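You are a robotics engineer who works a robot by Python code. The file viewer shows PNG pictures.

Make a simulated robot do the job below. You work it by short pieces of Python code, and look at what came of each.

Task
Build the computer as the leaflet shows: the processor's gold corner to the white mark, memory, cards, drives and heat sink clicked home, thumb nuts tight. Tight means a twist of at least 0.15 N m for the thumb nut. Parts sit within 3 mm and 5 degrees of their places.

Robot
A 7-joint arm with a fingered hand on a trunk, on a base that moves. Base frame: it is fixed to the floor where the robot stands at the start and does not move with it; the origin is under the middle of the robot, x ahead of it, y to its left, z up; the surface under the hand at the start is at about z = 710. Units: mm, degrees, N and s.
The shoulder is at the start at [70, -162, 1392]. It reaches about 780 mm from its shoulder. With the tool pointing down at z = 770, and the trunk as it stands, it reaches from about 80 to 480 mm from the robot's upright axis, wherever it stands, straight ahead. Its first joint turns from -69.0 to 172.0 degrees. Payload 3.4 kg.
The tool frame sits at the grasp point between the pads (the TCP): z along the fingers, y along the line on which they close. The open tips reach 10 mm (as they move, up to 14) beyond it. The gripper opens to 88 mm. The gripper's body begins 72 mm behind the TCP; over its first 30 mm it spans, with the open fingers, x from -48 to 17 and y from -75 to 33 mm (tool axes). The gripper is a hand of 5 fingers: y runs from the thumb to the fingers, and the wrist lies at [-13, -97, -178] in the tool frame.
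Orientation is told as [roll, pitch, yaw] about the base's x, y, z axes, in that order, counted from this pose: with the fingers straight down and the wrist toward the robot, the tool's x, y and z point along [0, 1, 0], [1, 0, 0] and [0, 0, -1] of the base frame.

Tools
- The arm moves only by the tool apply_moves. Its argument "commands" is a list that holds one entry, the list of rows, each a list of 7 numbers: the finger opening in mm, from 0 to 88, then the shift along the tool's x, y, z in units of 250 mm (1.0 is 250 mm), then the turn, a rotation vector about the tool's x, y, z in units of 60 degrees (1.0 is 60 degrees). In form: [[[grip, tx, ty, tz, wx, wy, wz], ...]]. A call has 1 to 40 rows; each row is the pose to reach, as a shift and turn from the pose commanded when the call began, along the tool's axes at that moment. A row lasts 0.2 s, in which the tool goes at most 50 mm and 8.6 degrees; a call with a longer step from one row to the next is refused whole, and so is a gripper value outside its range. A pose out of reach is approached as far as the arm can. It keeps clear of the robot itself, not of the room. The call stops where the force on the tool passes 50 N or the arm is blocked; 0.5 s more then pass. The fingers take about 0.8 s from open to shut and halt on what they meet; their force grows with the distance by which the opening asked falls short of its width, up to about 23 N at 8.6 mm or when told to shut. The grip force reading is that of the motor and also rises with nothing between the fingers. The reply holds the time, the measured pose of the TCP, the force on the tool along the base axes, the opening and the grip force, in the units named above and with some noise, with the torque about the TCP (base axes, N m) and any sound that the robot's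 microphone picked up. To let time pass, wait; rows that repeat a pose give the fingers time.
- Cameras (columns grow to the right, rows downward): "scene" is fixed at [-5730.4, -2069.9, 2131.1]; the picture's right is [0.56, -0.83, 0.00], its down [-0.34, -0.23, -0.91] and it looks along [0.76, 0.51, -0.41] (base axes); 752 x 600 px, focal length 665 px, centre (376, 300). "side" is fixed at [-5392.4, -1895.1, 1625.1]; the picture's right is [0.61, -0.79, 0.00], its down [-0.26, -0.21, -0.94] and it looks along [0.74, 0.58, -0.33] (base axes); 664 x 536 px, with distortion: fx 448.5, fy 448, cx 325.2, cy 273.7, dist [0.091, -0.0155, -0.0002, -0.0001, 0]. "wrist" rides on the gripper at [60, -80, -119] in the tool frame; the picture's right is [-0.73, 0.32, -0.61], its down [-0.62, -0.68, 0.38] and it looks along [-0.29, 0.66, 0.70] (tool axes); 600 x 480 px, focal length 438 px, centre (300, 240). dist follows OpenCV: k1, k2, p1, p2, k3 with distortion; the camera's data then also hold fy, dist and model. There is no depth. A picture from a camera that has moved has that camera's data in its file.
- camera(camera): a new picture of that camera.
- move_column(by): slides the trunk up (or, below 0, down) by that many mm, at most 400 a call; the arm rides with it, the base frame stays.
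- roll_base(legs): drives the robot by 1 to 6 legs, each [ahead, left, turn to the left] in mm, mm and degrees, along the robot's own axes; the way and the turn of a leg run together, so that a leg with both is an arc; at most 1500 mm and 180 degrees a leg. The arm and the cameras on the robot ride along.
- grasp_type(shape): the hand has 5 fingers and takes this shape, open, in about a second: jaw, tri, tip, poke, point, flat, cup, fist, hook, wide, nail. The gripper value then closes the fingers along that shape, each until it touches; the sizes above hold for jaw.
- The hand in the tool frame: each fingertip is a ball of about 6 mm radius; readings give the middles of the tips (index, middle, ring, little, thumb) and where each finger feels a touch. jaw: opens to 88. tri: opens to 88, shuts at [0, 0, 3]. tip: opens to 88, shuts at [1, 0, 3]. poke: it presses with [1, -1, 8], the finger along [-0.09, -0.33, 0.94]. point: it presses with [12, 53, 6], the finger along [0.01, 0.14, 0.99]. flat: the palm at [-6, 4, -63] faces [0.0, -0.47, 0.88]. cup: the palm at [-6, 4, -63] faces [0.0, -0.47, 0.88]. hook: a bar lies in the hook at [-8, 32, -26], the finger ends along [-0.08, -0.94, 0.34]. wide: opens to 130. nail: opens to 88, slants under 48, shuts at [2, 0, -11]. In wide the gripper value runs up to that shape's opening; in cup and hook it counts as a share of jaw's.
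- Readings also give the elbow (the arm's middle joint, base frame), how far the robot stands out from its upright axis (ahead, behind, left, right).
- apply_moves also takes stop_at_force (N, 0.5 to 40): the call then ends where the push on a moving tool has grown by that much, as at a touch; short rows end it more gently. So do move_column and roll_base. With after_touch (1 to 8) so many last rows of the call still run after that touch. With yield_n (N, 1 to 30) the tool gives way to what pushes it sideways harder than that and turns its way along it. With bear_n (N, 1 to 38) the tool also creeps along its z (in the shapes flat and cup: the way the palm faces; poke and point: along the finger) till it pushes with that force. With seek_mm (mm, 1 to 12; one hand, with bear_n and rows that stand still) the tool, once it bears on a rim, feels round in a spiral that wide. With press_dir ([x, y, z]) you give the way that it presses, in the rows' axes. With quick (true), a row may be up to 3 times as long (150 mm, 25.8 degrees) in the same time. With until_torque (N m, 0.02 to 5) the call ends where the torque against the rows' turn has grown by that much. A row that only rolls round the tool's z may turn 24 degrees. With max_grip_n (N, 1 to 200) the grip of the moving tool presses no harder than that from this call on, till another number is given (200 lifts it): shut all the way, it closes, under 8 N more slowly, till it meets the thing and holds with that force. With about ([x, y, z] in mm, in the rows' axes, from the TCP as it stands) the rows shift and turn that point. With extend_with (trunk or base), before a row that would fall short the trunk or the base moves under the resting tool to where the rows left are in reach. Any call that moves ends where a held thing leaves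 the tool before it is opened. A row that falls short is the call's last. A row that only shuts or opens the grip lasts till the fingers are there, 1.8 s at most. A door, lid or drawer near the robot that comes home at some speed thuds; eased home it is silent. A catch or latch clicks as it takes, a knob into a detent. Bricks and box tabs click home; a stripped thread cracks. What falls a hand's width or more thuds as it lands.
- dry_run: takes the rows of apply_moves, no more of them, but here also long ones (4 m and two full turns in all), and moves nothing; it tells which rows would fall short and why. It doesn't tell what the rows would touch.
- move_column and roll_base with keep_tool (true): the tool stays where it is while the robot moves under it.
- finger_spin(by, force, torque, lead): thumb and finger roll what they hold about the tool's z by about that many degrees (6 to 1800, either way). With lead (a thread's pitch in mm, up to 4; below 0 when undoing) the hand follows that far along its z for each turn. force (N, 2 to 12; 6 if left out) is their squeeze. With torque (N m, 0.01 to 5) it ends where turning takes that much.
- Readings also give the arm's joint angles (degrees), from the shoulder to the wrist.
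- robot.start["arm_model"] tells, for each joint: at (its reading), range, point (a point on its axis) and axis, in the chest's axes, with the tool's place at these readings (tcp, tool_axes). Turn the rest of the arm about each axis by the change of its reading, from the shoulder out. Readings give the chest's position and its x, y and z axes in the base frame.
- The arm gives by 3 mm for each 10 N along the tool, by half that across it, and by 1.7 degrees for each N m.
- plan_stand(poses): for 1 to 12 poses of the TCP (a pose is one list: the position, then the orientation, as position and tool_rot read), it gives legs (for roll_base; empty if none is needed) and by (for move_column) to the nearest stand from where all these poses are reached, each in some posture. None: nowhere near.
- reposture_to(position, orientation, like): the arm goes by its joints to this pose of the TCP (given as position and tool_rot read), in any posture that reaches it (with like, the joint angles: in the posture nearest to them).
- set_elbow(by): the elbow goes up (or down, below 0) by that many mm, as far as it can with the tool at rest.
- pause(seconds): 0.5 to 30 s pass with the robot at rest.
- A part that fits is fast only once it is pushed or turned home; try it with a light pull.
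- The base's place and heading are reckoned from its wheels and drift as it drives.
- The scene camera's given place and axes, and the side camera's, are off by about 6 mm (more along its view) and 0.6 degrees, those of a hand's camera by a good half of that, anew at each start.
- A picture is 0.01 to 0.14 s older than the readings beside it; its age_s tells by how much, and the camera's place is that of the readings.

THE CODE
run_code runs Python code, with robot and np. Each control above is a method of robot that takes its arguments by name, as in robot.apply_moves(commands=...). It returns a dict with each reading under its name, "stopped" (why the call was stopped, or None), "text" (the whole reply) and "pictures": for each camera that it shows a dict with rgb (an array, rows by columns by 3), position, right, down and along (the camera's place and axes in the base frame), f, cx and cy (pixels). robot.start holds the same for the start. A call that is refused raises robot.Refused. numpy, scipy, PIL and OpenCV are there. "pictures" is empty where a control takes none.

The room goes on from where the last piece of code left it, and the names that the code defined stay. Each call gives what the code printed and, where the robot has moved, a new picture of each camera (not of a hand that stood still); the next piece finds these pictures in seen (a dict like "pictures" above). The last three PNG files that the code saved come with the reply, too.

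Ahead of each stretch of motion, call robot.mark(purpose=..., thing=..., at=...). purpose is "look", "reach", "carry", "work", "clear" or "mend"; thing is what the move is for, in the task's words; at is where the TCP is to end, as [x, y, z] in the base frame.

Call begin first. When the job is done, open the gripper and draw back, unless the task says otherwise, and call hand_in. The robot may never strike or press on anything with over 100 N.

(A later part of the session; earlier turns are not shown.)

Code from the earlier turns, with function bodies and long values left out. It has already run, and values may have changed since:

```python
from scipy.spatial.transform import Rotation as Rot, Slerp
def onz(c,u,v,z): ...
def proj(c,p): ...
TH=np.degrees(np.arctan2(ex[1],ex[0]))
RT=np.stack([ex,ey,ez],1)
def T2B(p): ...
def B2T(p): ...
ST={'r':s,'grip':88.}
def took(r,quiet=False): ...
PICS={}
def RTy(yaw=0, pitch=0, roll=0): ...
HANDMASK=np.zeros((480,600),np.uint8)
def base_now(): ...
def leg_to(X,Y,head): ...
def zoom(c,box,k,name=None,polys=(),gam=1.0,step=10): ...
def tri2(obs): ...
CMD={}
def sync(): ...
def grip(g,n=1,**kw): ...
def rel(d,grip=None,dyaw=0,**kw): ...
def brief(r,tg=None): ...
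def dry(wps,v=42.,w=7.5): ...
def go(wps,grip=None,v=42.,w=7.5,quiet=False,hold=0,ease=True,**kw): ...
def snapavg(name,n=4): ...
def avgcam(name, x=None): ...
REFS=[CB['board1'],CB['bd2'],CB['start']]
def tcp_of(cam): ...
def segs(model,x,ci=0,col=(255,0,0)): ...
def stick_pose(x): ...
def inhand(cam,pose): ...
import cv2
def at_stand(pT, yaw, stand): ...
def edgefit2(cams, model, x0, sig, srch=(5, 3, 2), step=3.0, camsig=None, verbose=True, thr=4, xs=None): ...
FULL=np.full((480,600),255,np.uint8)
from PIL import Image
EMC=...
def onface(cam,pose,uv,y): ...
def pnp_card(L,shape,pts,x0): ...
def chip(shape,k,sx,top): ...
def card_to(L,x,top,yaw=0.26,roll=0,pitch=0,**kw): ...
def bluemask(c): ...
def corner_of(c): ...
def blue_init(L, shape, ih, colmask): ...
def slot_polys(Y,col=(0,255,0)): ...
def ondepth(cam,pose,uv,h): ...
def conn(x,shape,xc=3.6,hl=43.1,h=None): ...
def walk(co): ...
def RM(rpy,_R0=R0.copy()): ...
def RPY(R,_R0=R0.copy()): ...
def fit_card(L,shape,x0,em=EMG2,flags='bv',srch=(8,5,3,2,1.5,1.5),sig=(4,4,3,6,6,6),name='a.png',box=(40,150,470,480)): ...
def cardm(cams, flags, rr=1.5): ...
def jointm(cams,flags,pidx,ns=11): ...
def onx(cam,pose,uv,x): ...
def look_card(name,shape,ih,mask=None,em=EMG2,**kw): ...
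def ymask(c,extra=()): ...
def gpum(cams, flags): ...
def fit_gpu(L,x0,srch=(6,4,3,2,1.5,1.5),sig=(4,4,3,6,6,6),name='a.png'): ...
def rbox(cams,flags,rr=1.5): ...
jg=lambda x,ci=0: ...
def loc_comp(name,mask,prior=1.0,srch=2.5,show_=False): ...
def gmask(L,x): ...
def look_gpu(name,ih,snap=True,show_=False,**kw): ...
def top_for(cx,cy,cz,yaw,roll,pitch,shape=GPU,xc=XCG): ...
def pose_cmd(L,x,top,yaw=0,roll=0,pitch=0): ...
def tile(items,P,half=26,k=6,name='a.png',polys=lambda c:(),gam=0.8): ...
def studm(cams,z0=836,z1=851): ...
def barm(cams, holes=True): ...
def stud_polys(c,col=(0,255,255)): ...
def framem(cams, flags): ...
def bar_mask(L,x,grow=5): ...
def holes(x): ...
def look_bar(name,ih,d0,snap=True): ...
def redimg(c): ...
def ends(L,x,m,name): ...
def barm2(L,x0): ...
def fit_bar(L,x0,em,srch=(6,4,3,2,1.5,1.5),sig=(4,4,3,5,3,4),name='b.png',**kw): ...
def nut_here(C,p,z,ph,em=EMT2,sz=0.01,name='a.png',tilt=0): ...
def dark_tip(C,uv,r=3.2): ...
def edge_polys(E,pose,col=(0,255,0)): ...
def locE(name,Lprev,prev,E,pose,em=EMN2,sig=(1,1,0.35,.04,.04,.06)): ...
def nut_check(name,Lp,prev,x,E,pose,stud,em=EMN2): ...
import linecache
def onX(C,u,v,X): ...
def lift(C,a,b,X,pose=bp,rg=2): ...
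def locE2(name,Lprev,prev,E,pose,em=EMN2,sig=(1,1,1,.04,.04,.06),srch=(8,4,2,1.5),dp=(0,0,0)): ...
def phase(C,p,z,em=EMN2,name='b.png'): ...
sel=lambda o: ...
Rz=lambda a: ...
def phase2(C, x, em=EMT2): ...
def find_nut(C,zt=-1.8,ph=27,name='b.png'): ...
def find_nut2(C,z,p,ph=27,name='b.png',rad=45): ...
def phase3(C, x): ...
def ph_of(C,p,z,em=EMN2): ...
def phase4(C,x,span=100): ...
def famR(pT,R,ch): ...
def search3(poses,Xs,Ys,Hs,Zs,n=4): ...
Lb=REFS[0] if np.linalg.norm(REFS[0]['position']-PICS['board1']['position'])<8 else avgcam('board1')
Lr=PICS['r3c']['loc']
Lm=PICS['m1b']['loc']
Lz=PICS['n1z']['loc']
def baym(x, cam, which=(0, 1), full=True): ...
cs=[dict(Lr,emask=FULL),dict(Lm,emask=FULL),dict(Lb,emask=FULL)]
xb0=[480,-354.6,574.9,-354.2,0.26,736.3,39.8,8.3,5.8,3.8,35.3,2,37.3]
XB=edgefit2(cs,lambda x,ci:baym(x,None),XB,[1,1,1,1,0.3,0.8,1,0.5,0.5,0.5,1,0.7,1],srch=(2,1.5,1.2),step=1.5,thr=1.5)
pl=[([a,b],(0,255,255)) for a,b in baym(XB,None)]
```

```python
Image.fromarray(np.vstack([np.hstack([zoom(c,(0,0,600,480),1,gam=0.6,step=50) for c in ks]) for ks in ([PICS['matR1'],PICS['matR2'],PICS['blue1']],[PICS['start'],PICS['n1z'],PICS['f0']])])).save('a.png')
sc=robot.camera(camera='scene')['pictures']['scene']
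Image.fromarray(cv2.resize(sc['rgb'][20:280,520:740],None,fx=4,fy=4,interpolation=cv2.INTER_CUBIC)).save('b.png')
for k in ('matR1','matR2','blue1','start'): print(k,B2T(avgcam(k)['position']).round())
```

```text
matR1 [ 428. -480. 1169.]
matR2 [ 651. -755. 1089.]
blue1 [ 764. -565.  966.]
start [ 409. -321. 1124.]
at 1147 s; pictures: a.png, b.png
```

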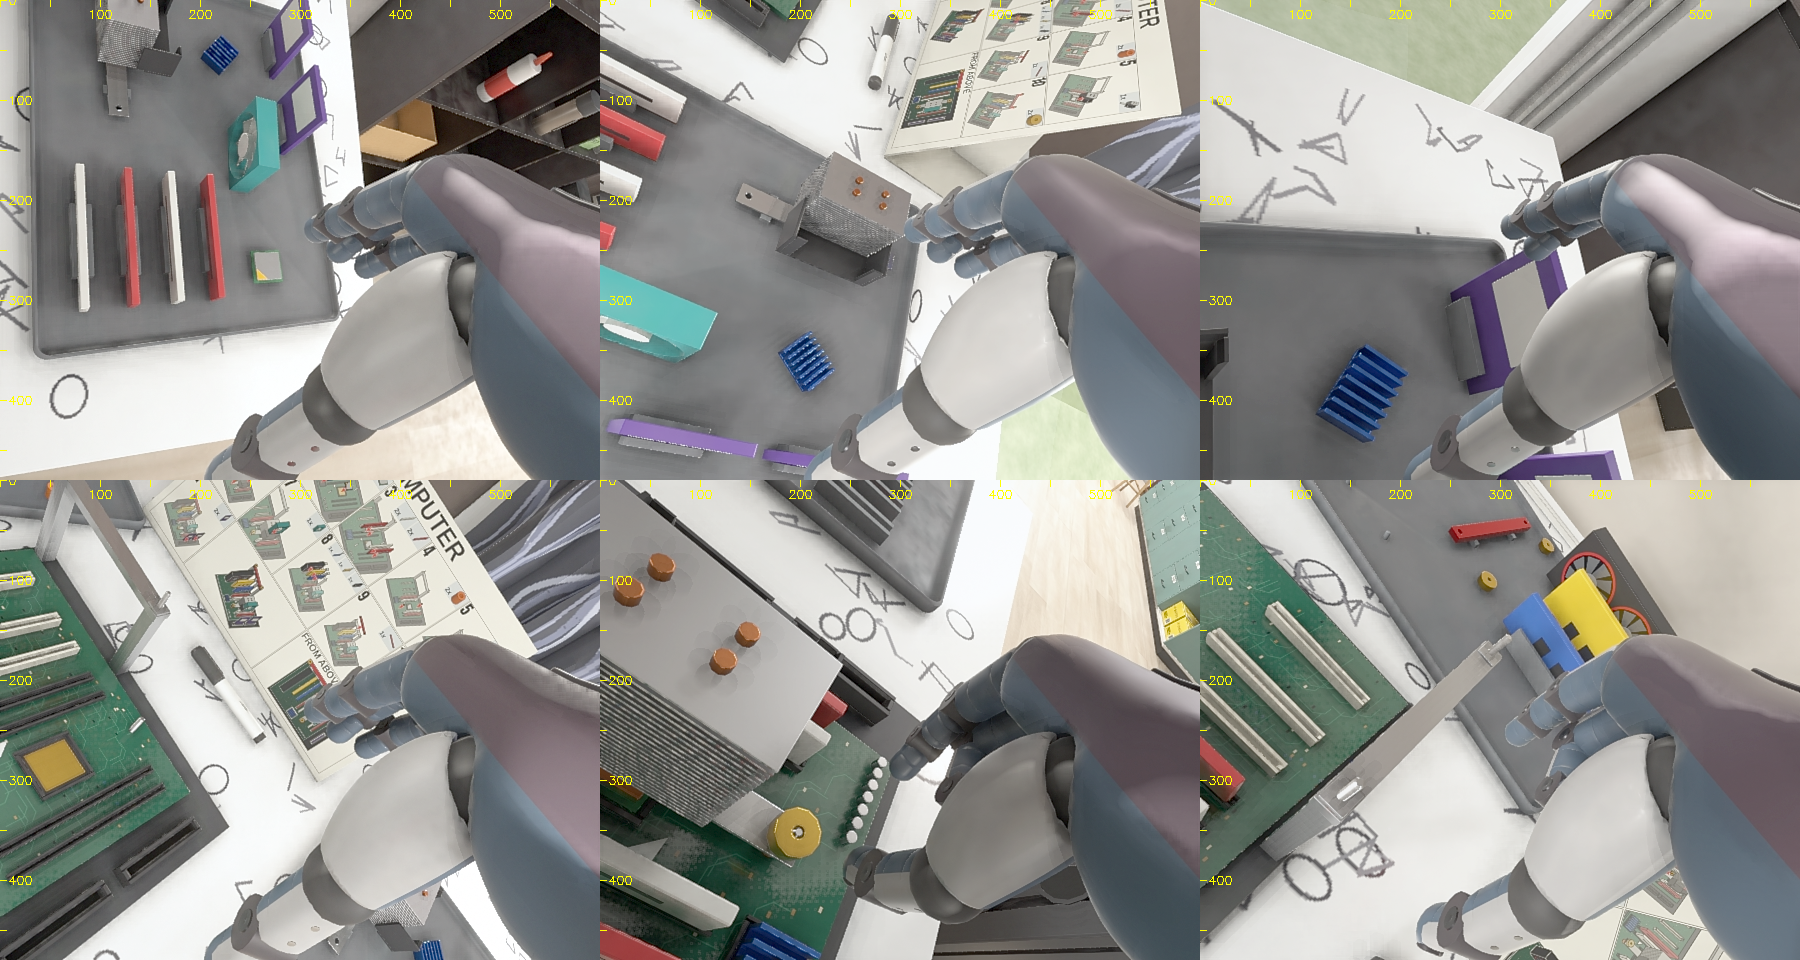

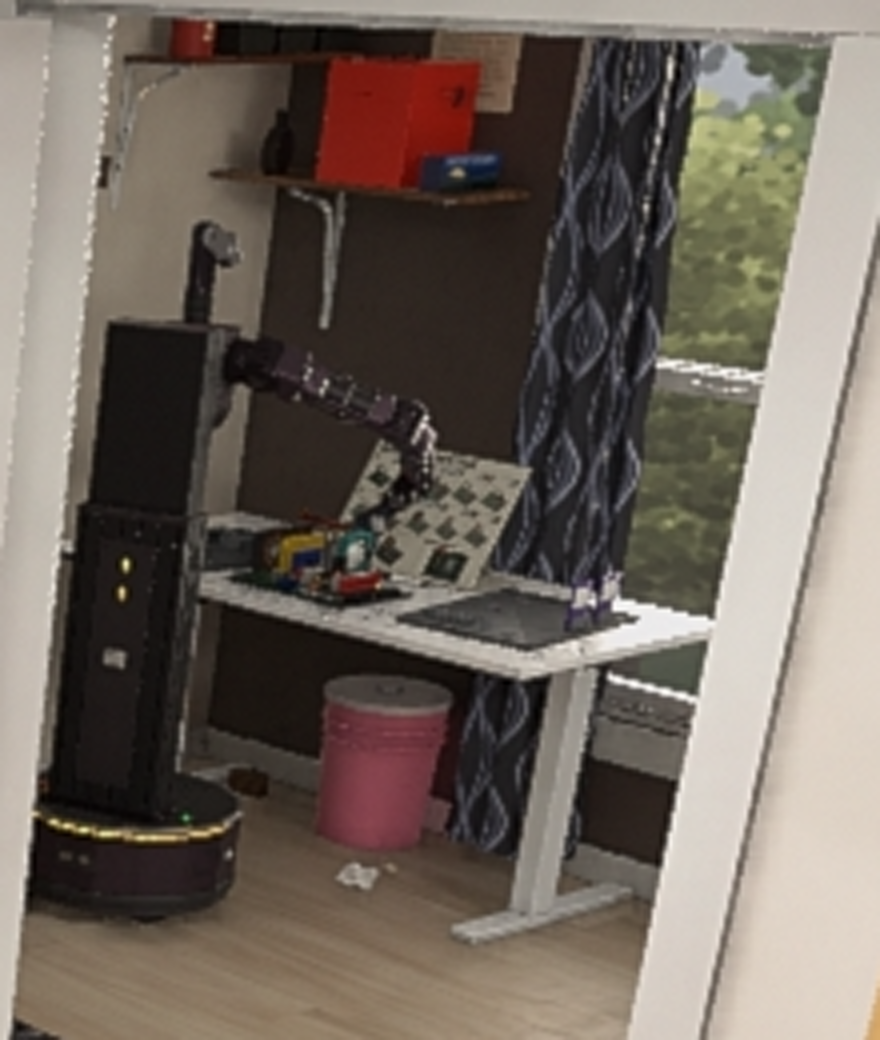

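```python
SD=(160,-552,18)
D1=np.array([712.5,-749.,810.]); D2=np.array([818.,-739.,810.])
p_,y_=at_stand([D1[0]-6,D1[1]-3,935],95.5,SD); print(p_,y_)
robot.mark(purpose='reach',thing='drive',at=T2B([D1[0],D1[1],797]).tolist())
W=[(CMD['p']+[0,0,85],CMD['R'],30),(T2B(p_),RTy(y_),50)]
rr=dry(W)
if 'every row' in rr['text']:
    r=go(W,v=40)
    r=robot.grasp_type(shape='tri'); took(r,True); ST['grip']=88.
    r=robot.roll_base(legs=[leg_to(*SD)]); took(r,True); brief(r); sync(); print(base_now())
    snapavg('d1'); Dv1=avgcam('d1')
```

```text
[ 704.88737068 -249.15090388  935.        ] 96.5690742199348
every row is in reach

t=1148.7 T=[708.1, -252.2, 934.4] rot=[0.0, 0.0, 96.9] F=[0.8, -0.5, -0.9] M=[0.02, -0.02, -0.02] w=47.7 ff=0.0 q=[58, 68, -68, 71, 119, -73, -85] err=[3.2, -3.0, -0.6]
t=1153.3 T=[712.6, -770.9, 934.4] rot=[-0.2, 0.1, 96.1] F=[-1.1, -0.4, 0.1] M=[0.01, -0.03, -0.04] w=79.6 ff=0.1 q=[59, 68, -68, 71, 119, -73, -85]
(np.float64(160.44859457245985), np.float64(-570.93086140068), np.float64(17.969074219934814))
at 1156 s; pictures: scene, wrist, side
```

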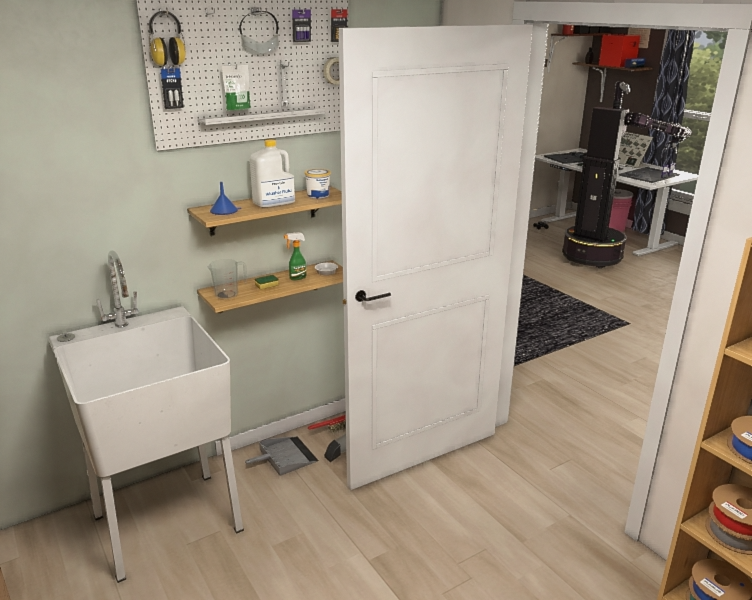

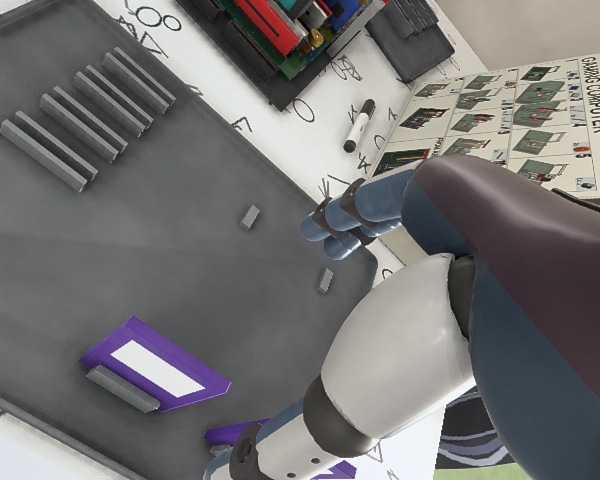

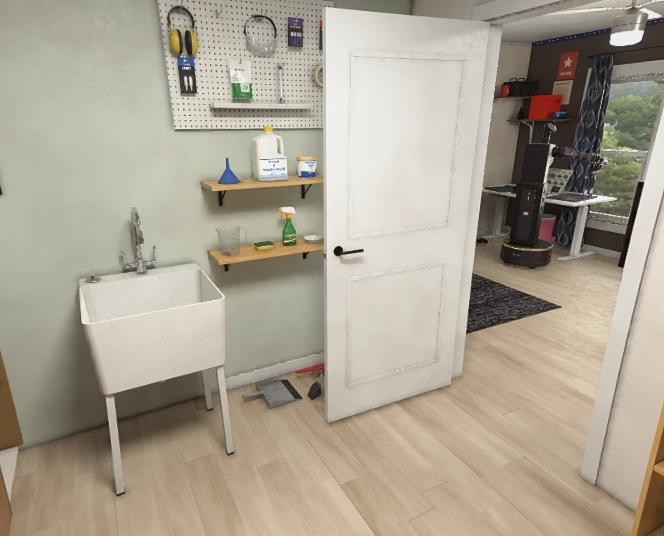

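```python
zoom(Dv1,(60,290,260,440),6,'a.png',gam=0.7)
print(ST['r']['text'][-300:])
r=robot.move_column(by=-80); took(r,True); brief(r); sync()
snapavg('d2'); Dv2=avgcam('d2'); zoom(Dv2,(60,220,340,450),4,'b.png',gam=0.7);
```

```text
, -85.1]
elbow: [74.4, -1040.3, 1166.5]
trunk travel left (down, up): [-715.0, 225.0]
robot x, y, heading: [-80.2, -587.6, -5.5]
stands out: [518.0, 261.0, 261.0, 518.0]
chest position: [-77.9, -589.0, 1228.7]
chest axes: [[0.9957, -0.0925, -0.0009], [0.0925, 0.9957, 0.0015], [0.0008, -0.0015, 1.0]]
t=1159.1 T=[713.6, -770.8, 854.0] rot=[-0.2, 0.1, 96.1] F=[0.1, -0.6, 0.1] M=[-0.01, 0.01, -0.03] w=79.6 ff=0.1 q=[58, 68, -67, 71, 119, -73, -85]
at 1162 s; pictures: scene, wrist, side, a.png, b.png
```

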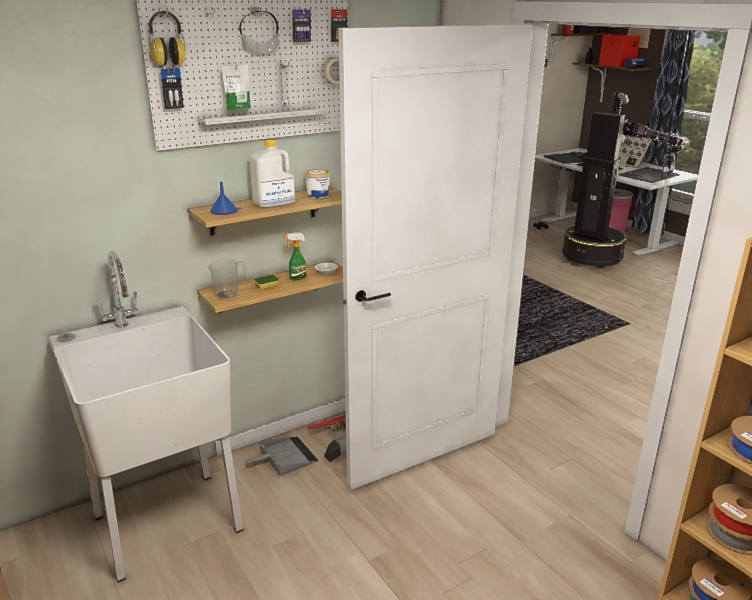

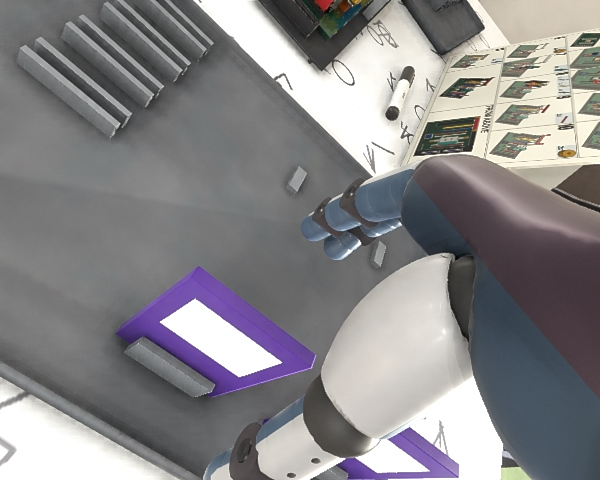

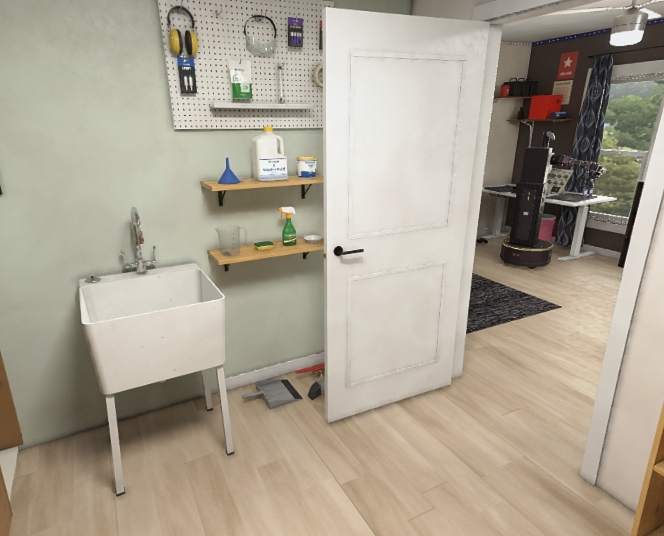

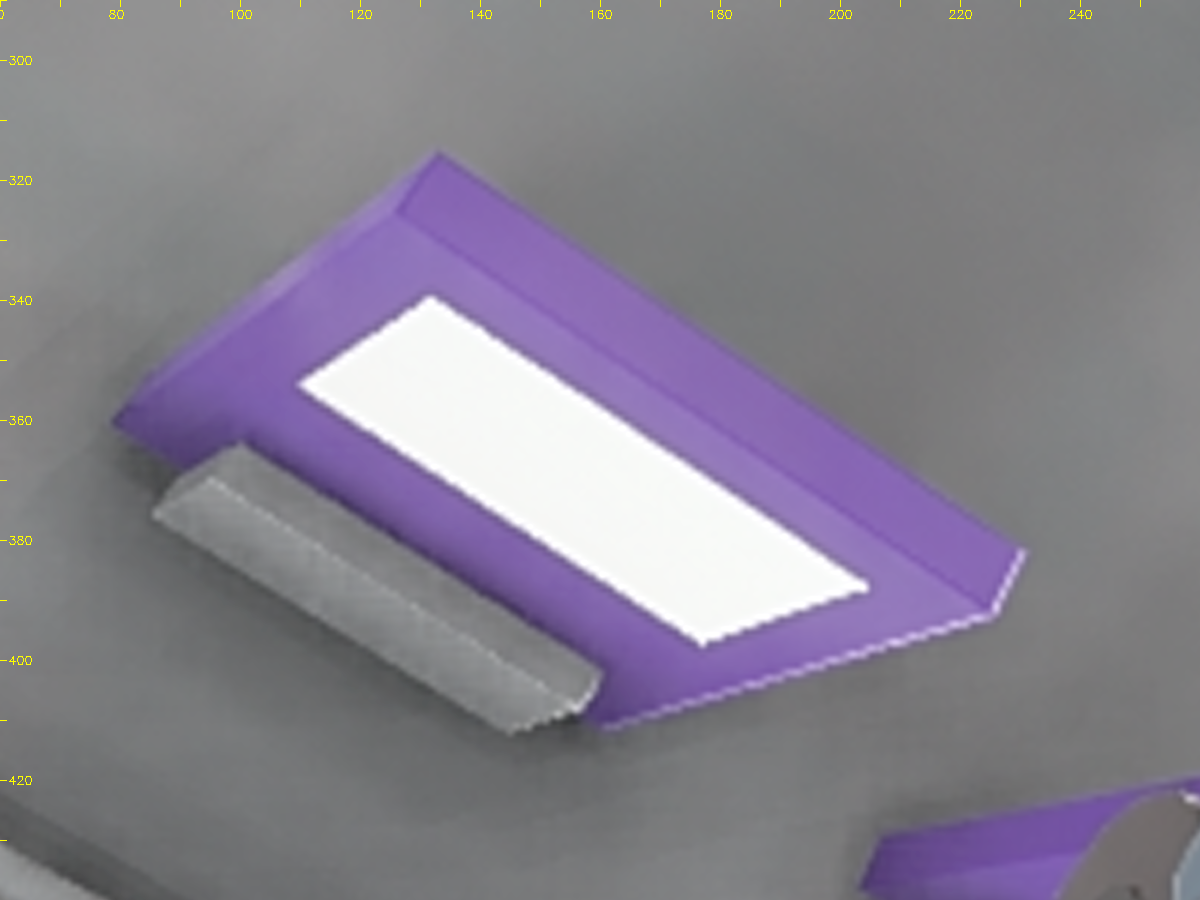

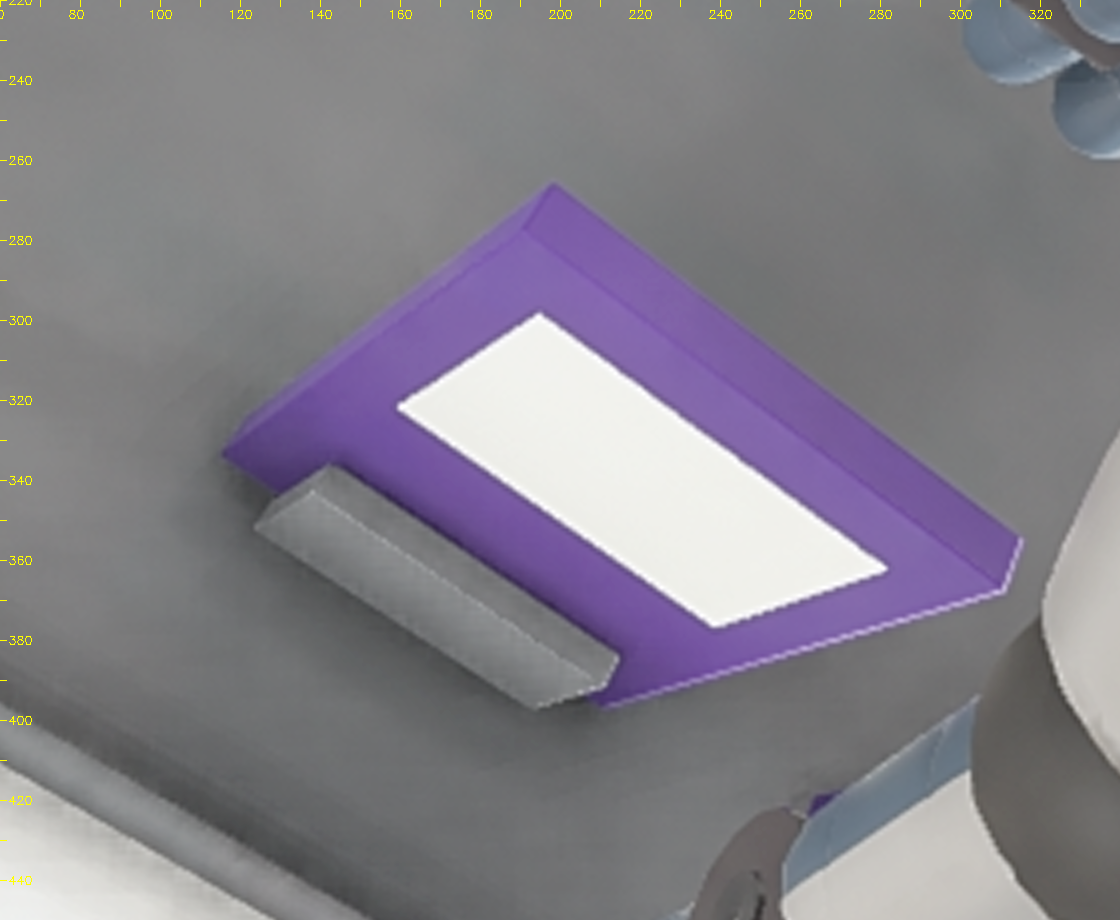

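```python
def drvm(cams,bottom=False):
    # x: cx,cy,ztop,yaw,roll,pitch,L,W,H, label half width, label top, label bottom
    def m(x,ci=0):
        o,R=stick_pose(x[:6]); a,b,h=x[6]/2,x[7]/2,x[8]; lw,l0,l1=x[9:12]; cp=R.T@(B2T(cams[ci]['position'])-o); e=b+0.1
        E=[([-a+1,b,0],[a-1,b,0]),([-a,-b+0.5,0],[-a,b-0.5,0]),([a,-b+0.5,0],[a,b-0.5,0]),([a,-b,-1],[a,-b,-h+1])]
        E+=[([-a,b,-1],[-a,b,-h+1])] if cp[0]<-a else [([-a,-b,-1],[-a,-b,-h+1])]
        if cp[0]<-a-25: E+=[([-a,-b+0.5,-h],[-a,b-0.5,-h])]
        E+=[([-a+1,-b,-h],[a-1 if bottom else -a+9,-b,-h])]
        E+=[([-lw+1,-e,-l0],[lw-1,-e,-l0]),([-lw+1,-e,-l1],[lw-1,-e,-l1]),([-lw,-e,-l0-1],[-lw,-e,-l1+1]),([lw,-e,-l0-1],[lw,-e,-l1+1])]
        return (o+np.array(E,float)@R.T)@RT.T
    return m
for nm,obs in (('top near +Y',[(Dv1,133,315.3),(Dv2,198.3,265.5)]),('top far +Y',[(Dv1,231,381.5),(Dv2,315.5,355)]),('top far -Y',[(Dv1,225.5,392.8),(Dv2,311,368)]),('bot near',[(Dv1,78.5,360.3),(Dv2,115.3,333.3)]),('bot far',[(Dv1,161,411.7),(Dv2,211.5,397)]),('lab tn',[(Dv1,131.7,339.2),(Dv2,195,298.2)]),('lab tf',[(Dv1,205,388),(Dv2,282,362)]),('lab bn',[(Dv1,109.3,354),(Dv2,159,321.7)])):
    P,res=tri2(obs); print(nm,B2T(P).round(1),np.round(res,1).tolist())
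print(B2T(onz(Dv2,115.3,333.3,714.4)),B2T(onz(Dv2,211.5,397,714.4)),B2T(onz(Dv2,198.3,265.5,814.4)),B2T(onz(Dv2,315.5,355,814.4)))
```

```text
top near +Y [ 678.3 -751.1  814.4] [[-0.0, -0.0], [0.0, 0.0]]
top far +Y [ 748.5 -742.9  813.5] [[0.0, 0.2], [-0.1, -0.2]]
top far -Y [ 748.6 -751.   814.8] [[-0.0, -0.0], [0.0, 0.0]]
bot near [ 679.2 -757.3  714.4] [[0.0, 0.1], [-0.1, -0.1]]
bot far [ 749.7 -749.9  714.2] [[-0.0, -0.0], [0.0, 0.0]]
lab tn [ 687.7 -757.3  803.1] [[0.1, 0.2], [-0.1, -0.2]]
lab tf [ 740.4 -751.1  801.7] [[-0.1, -0.3], [0.1, 0.4]]
lab bn [ 687.7 -757.4  762.7] [[0.1, 0.1], [-0.1, -0.1]]
[ 679.2666318  -757.34084994  714.4       ] [ 749.62981905 -749.96898092  714.4       ] [ 678.28843054 -751.11049869  814.4       ] [ 748.03905148 -743.67289407  814.4       ]
at 1162 s; pictures: none, as the robot has not moved
```

```python
cs=[dict(Dv1,emask=HANDMASK),dict(Dv2,emask=HANDMASK)]
xd=edgefit2(cs,drvm(cs),[713.7,-750.5,814.4,6,0,0,70.5,7,100,26.4,12,52],[2,2,1,2,2,1,1,0.5,1,1,2,2],srch=(4,2,1.5),step=2,camsig=(0.4,0.4,0.4,.03,.03,.05))
C1,C2=edgefit2.cams
Image.fromarray(np.hstack([zoom(C1,(60,290,260,440),4,gam=0.7,polys=segs(drvm([C1]),xd,0,(0,255,255)))[:600],zoom(C2,(100,250,330,410),4,gam=0.7,polys=segs(drvm([C2]),xd,0,(0,255,255)))[:600]])).save('a.png')
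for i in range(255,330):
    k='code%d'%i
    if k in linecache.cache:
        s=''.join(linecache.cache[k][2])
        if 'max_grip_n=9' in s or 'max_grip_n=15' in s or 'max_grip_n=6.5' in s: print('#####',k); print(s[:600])
```

```text
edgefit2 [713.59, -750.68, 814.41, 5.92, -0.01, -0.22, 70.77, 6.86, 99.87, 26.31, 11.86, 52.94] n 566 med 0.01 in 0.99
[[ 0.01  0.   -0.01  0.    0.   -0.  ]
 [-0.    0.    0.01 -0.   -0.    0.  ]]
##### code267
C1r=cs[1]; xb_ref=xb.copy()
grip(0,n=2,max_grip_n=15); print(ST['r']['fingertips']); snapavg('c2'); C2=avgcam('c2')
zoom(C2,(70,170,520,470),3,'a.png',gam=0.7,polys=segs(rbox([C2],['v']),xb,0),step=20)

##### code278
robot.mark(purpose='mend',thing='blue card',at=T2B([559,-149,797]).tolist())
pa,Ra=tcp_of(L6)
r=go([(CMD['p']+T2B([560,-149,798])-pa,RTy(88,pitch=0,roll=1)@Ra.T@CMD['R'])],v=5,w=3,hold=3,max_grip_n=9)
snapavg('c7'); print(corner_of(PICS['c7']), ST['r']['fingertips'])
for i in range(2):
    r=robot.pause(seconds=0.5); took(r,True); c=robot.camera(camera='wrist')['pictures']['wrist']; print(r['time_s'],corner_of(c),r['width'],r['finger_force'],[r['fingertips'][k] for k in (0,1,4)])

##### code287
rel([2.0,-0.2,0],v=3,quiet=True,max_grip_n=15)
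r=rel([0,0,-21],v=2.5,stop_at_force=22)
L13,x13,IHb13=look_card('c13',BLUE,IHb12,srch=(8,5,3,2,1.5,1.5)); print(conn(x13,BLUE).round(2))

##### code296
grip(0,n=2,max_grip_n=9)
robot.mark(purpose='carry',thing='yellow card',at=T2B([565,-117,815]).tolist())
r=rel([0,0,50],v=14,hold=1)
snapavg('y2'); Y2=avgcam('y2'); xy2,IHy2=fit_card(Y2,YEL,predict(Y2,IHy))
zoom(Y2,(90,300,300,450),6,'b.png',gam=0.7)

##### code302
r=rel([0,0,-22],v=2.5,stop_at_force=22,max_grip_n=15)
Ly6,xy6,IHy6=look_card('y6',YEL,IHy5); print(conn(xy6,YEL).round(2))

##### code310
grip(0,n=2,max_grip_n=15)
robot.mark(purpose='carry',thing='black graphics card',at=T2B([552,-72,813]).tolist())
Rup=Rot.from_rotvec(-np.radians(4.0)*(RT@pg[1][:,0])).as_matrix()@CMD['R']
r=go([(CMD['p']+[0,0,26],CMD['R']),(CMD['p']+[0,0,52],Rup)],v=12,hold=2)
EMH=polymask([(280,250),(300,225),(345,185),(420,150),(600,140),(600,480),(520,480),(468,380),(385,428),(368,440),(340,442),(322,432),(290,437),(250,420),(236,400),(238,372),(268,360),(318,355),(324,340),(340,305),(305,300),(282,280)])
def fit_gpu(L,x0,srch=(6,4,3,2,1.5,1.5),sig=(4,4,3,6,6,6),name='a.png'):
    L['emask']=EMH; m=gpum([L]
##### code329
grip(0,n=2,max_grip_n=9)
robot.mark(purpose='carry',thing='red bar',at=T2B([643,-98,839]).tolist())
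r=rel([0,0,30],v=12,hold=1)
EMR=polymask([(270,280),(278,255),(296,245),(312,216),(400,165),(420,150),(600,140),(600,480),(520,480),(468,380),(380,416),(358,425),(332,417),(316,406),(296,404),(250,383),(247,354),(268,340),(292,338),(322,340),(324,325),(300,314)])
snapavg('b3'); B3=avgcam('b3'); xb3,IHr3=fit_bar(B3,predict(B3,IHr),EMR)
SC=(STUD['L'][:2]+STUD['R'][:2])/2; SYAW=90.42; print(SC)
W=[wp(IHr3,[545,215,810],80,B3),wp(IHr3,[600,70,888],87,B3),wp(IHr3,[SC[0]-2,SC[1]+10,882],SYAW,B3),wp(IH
at 1162 s; pictures: a.png
```

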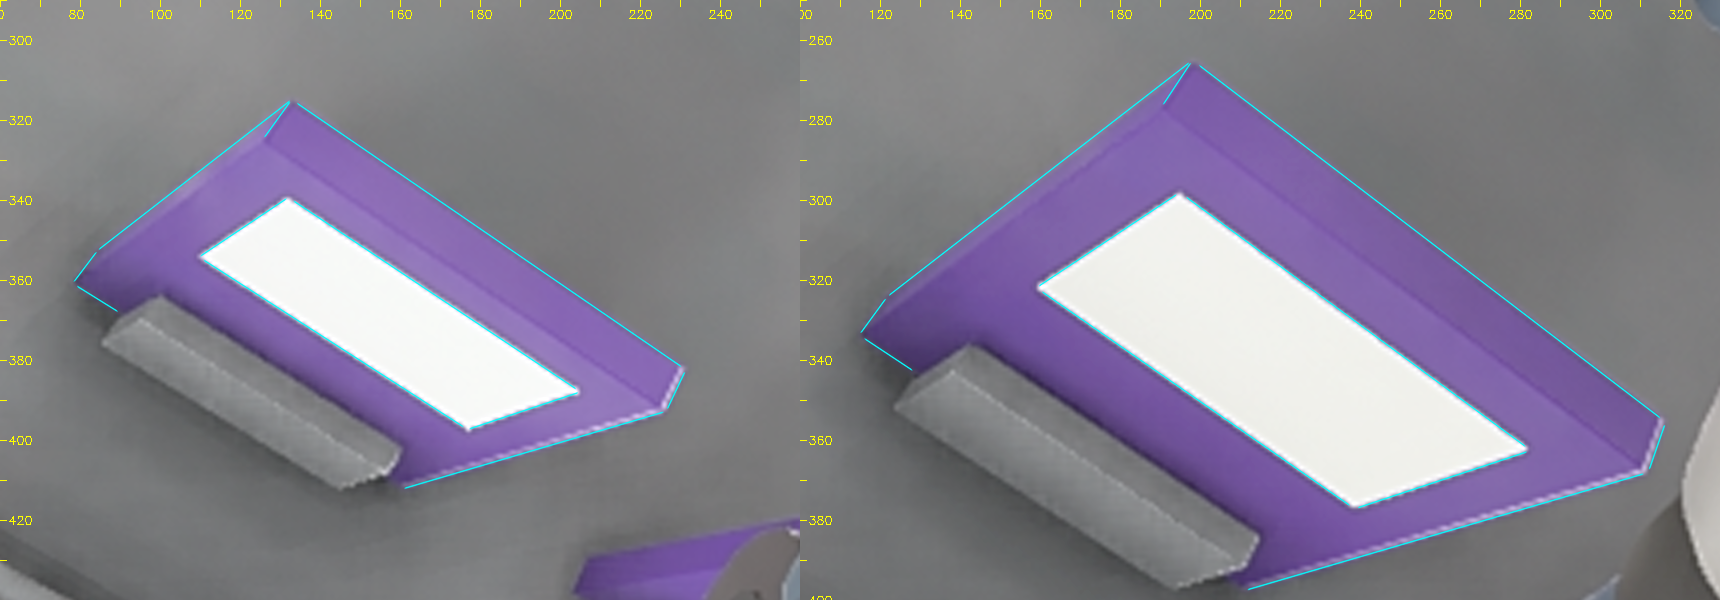

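```python
DD=np.array([70.6,6.9,100,26.3,11.9,52.9])
pa,Ra=tcp_of(C2); R_=RTy(90+xd[3]); pt=T2B(xd[:3])-R_@np.array([0,-0.3,-11.]); p1=CMD['p']+pt-pa; R1=R_@Ra.T@CMD['R']
robot.mark(purpose='reach',thing='drive',at=[float(v) for v in p1])
W=[(p1+[0,0,34],R1,34),(p1,R1,26)]
rr=dry(W)
if 'every row' in rr['text']:
    r=go(W,v=11,hold=1,stop_at_force=4)
    snapavg('d3'); Dv3=avgcam('d3')
    def fit_drv(C,x0,em,sig=(4,4,3,3,3,3),srch=(10,6,3,2,1.5),name='a.png',bottom=False,box=(90,200,400,460)):
        C=dict(C,emask=em); m=drvm([C],bottom); x=edgefit2([C],m,np.r_[x0[:6],DD],list(sig)+[0]*6,srch=srch,step=2)
        ih=inhand(C,stick_pose(x[:6])); print('in tool',ih[0].round(2),Rot.from_matrix(ih[1]@np.diag([-1,1,-1])).as_rotvec(degrees=True).round(2))
        zoom(C,box,4,name,gam=0.7,polys=segs(m,x,0,(0,255,255))); return x,ih
    xd3,IH3=fit_drv(Dv3,xd,EMC,sig=(3,3,2,0.6,0.3,0.3))
```

```text
every row is in reach

t=1165.7 T=[713.4, -749.8, 802.4] rot=[-0.1, 0.0, 96.1] F=[-0.5, -0.6, 0.1] M=[-0.02, 0.02, -0.02] w=25.3 ff=0.1 q=[53, 63, -68, 68, 118, -68, -88] err=[0.2, 0.8, -0.4]
edgefit2 [714.0, -749.8, 812.77, 6.13, 0.08, -0.04, 70.6, 6.9, 100.0, 26.3, 11.9, 52.9] n 229 med 0.05 in 1.0
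in tool [  0.09  -0.41 -10.11] [-0.07  0.09 -0.1 ]
at 1166 s; pictures: scene, wrist, side, a.png
```

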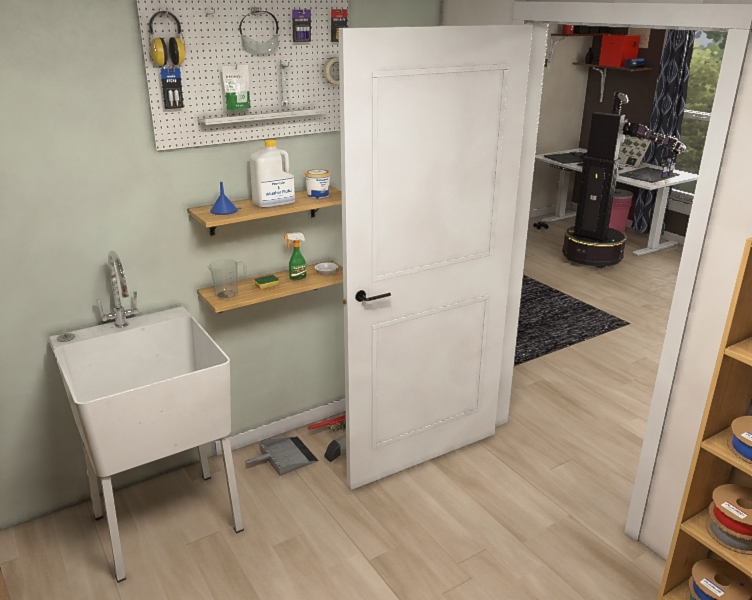

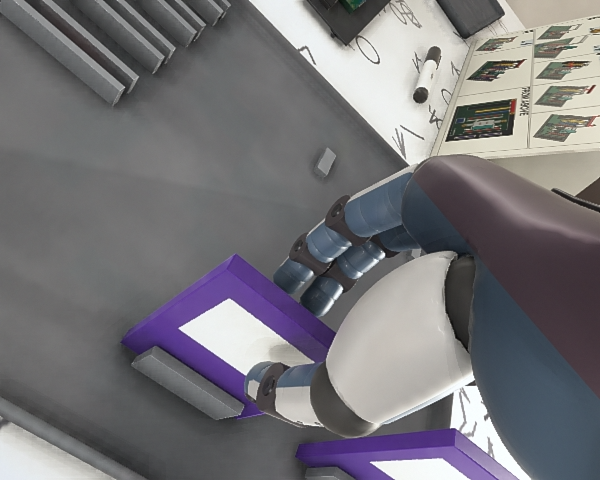

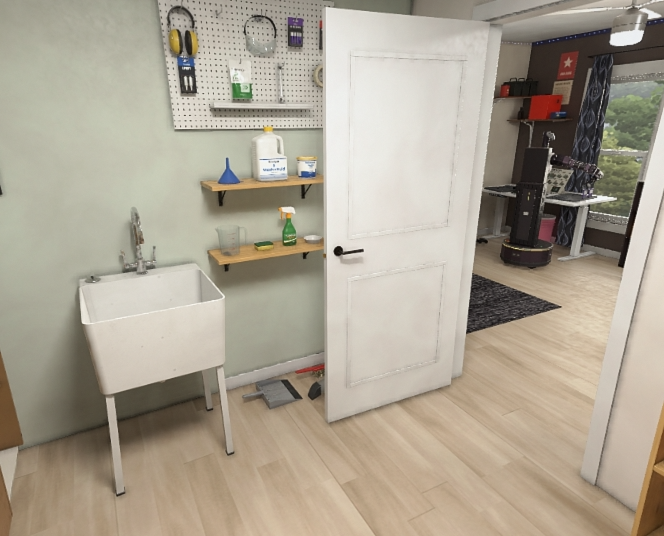

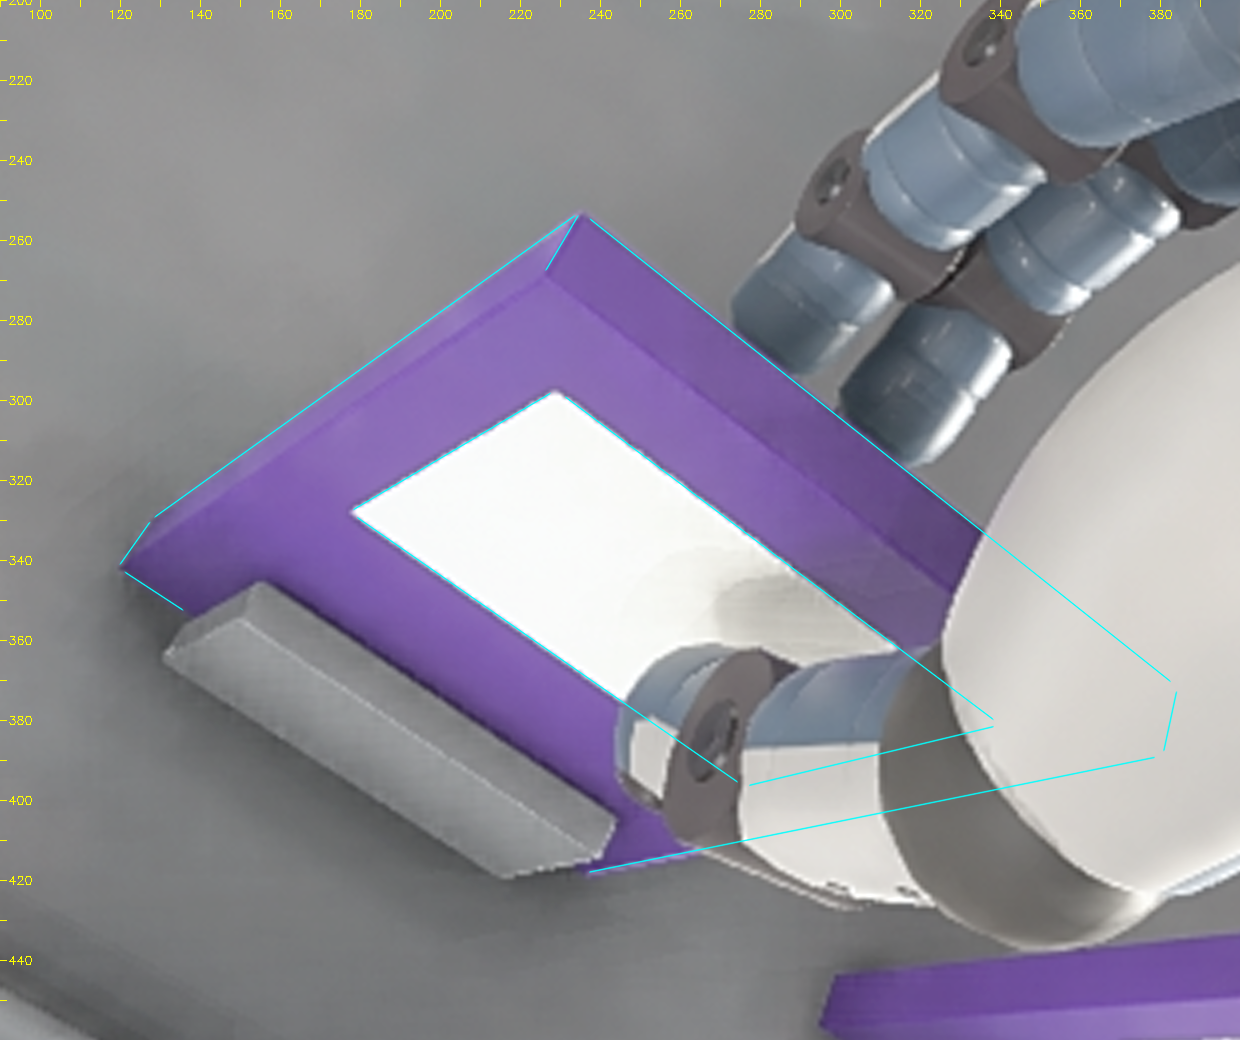

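```python
import inspect
print(B2T(CMD['p']),RPY(CMD['R'])-[0,0,TH])
r=grip(0,n=2,max_grip_n=9)
robot.mark(purpose='carry',thing='purple drive',at=T2B([479.8,-354.8,835]).tolist())
r=rel([0,0,36],v=9,max_grip_n=9)
C=snapavg('d4')
xd4,IH4=fit_drv(C,np.r_[xd3[:6]]+[0,0,36,0,0,0],EMC,bottom=True)
print(xd4[:6].round(2))
```

```text
[ 713.21247004 -750.63048096  802.8031621 ] [-0.02783517 -0.00480323 95.94007897]
t=1167.6 T=[713.2, -749.9, 802.5] rot=[-0.1, 0.0, 96.1] F=[-0.9, 0.0, 0.1] M=[0.01, 0.03, -0.05] w=0.3 ff=8.6 q=[53, 63, -68, 68, 118, -68, -88]
   | mean force: [-0.27, -0.05, 0.24]
   | touch: [[5.2, 1.4, 4.0], [-8.7, 1.8, 3.2], -, -, [-0.5, -5.7, 1.7]]
t=1169.1 T=[713.5, -750.7, 839.0] rot=[-0.1, 0.1, 96.1] F=[0.6, -0.4, -0.4] M=[0.0, -0.01, -0.02] w=4.5 ff=9.1 q=[56, 65, -66, 72, 117, -71, -83] err=[0.3, -0.1, 0.2]
   | touch: [[6.9, 1.7, 2.2], [-6.6, 3.2, 2.8], -, -, [0.5, -4.2, 2.1]]
edgefit2 [709.13, -752.69, 852.74, 9.36, -3.56, -1.77, 70.6, 6.9, 100.0, 26.3, 11.9, 52.9] n 191 med 0.32 in 0.94
in tool [  8.88  -1.28 -13.45] [ 3.12 -1.82 -3.17]
[ 709.13 -752.69  852.74    9.36   -3.56   -1.77]
at 1169 s; pictures: scene, wrist, side, a.png
```

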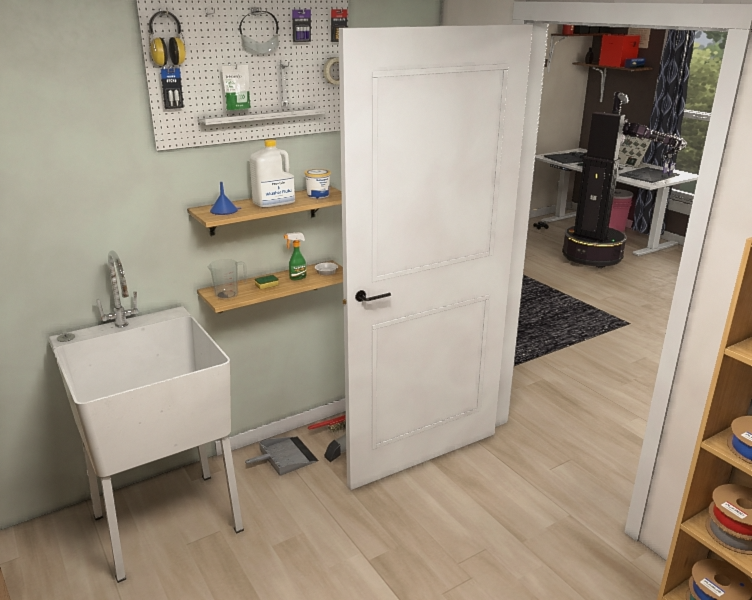

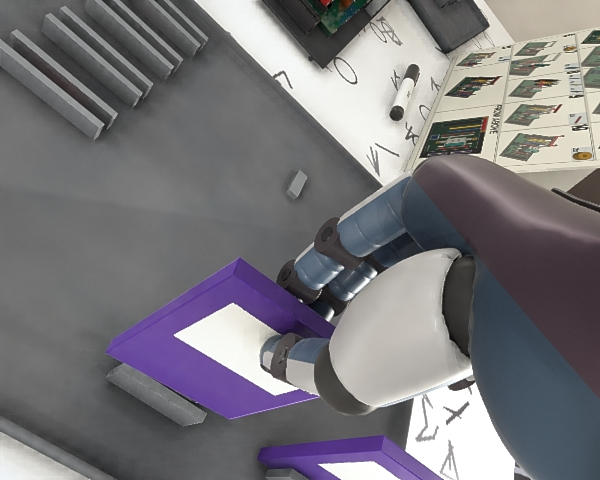

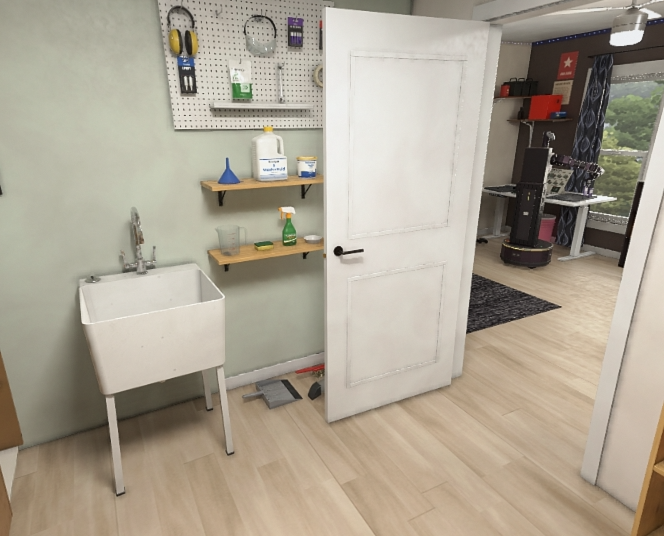

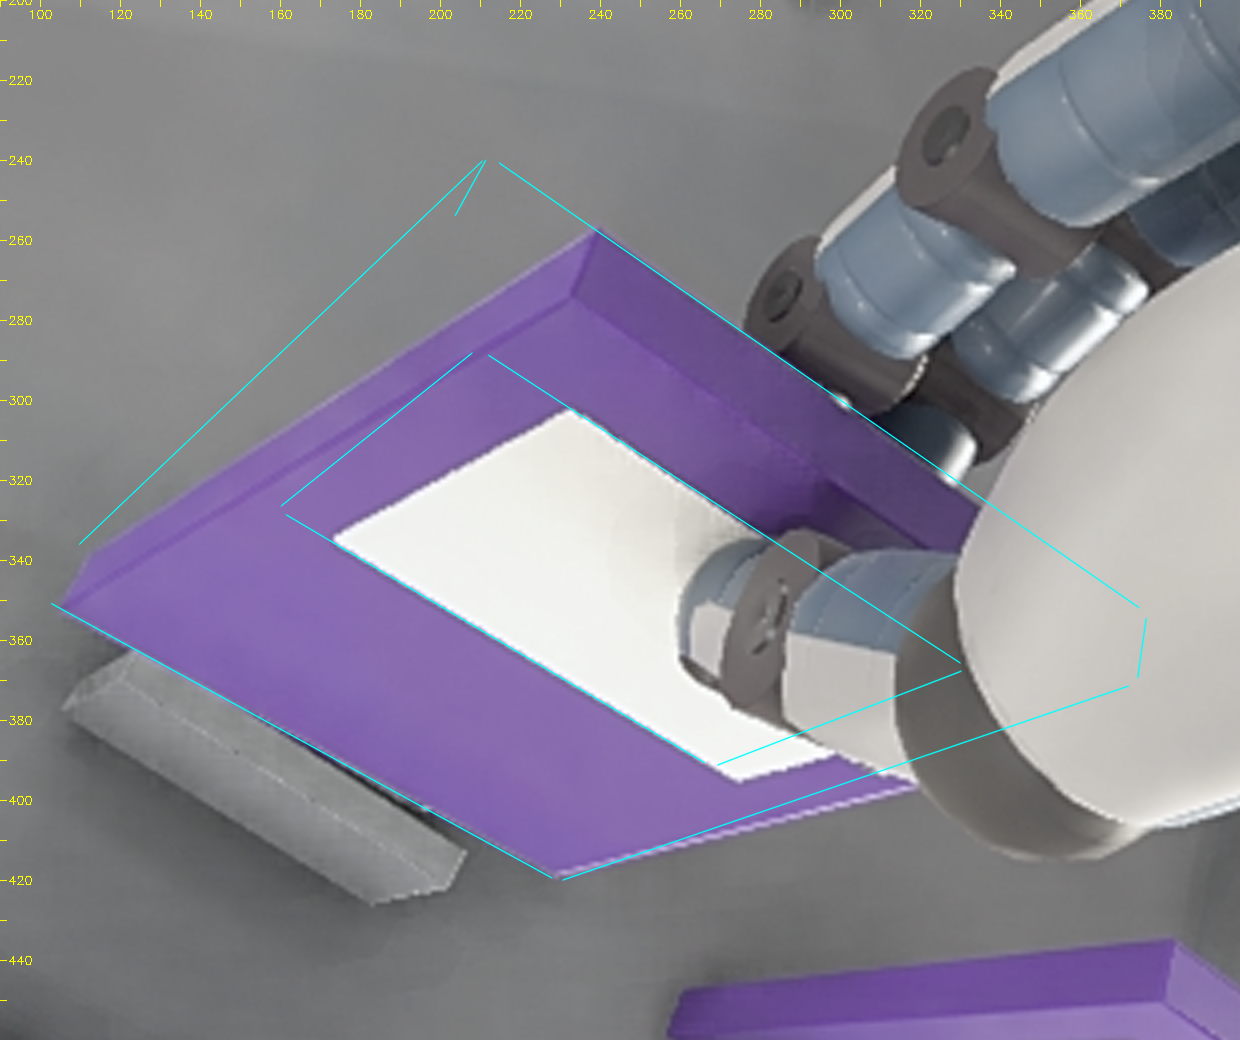

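```python
from scipy.optimize import least_squares
def drv_corners(C,pts,x0):
    a,b,h=DD[0]/2,DD[1]/2,DD[2]; lw,l0,l1=DD[3:6]
    K={'tn':[-a,-b,0],'tf':[-a,b,0],'bn':[-a,-b,-h],'bf':[-a,b,-h],'b2':[a,-b,-h],'l1':[-lw,-b,-l0],'l2':[-lw,-b,-l1],'l3':[lw,-b,-l1]}
    def res(x):
        o,R=stick_pose(x); return np.concatenate([np.array(proj(C,T2B(o+R@K[k]))).ravel()[:2]-np.array(v) for k,v in pts.items()])
    s=least_squares(res,x0[:6]); print(s.x.round(2),s.fun.round(1)); return s.x
C=PICS['d4']
x=drv_corners(C,{'tn':(233,274),'tf':(239,257.5),'bn':(105.5,353),'bf':(113,338),'b2':(229,419),'l1':(232,302),'l2':(173.5,334.5),'l3':(275,395)},np.r_[xd3[:6]]+[0,0,36,0,0,0])
xd4,IH4=fit_drv(C,x,EMC,bottom=True,srch=(3,2,1.5))
print(xd4[:6].round(2)); print(ST['r']['fingertips'])
```

```text
[ 719.03 -749.78  850.28   11.31   -3.58    3.03] [-0.8  0.2  0.3 -0.4 -0.  -0.8  0.2  0.8  0.4 -0.2  1.2  0.  -0.6  0.3 -0.7  0.1]
edgefit2 [719.17, -749.51, 849.74, 11.02, -3.82, 3.32, 70.6, 6.9, 100.0, 26.3, 11.9, 52.9] n 283 med 0.25 in 0.96
in tool [ -1.43   0.83 -10.45] [ 3.58  3.2  -5.01]
[ 719.17 -749.51  849.74   11.02   -3.82    3.32]
[[6.8, 6.7, 2.7], [-7.1, 7.2, 3.0], [-21.0, -2.7, -55.9], [-31.2, -4.2, -59.3], [-0.4, -9.1, 2.4]]
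at 1169 s; pictures: a.png
```

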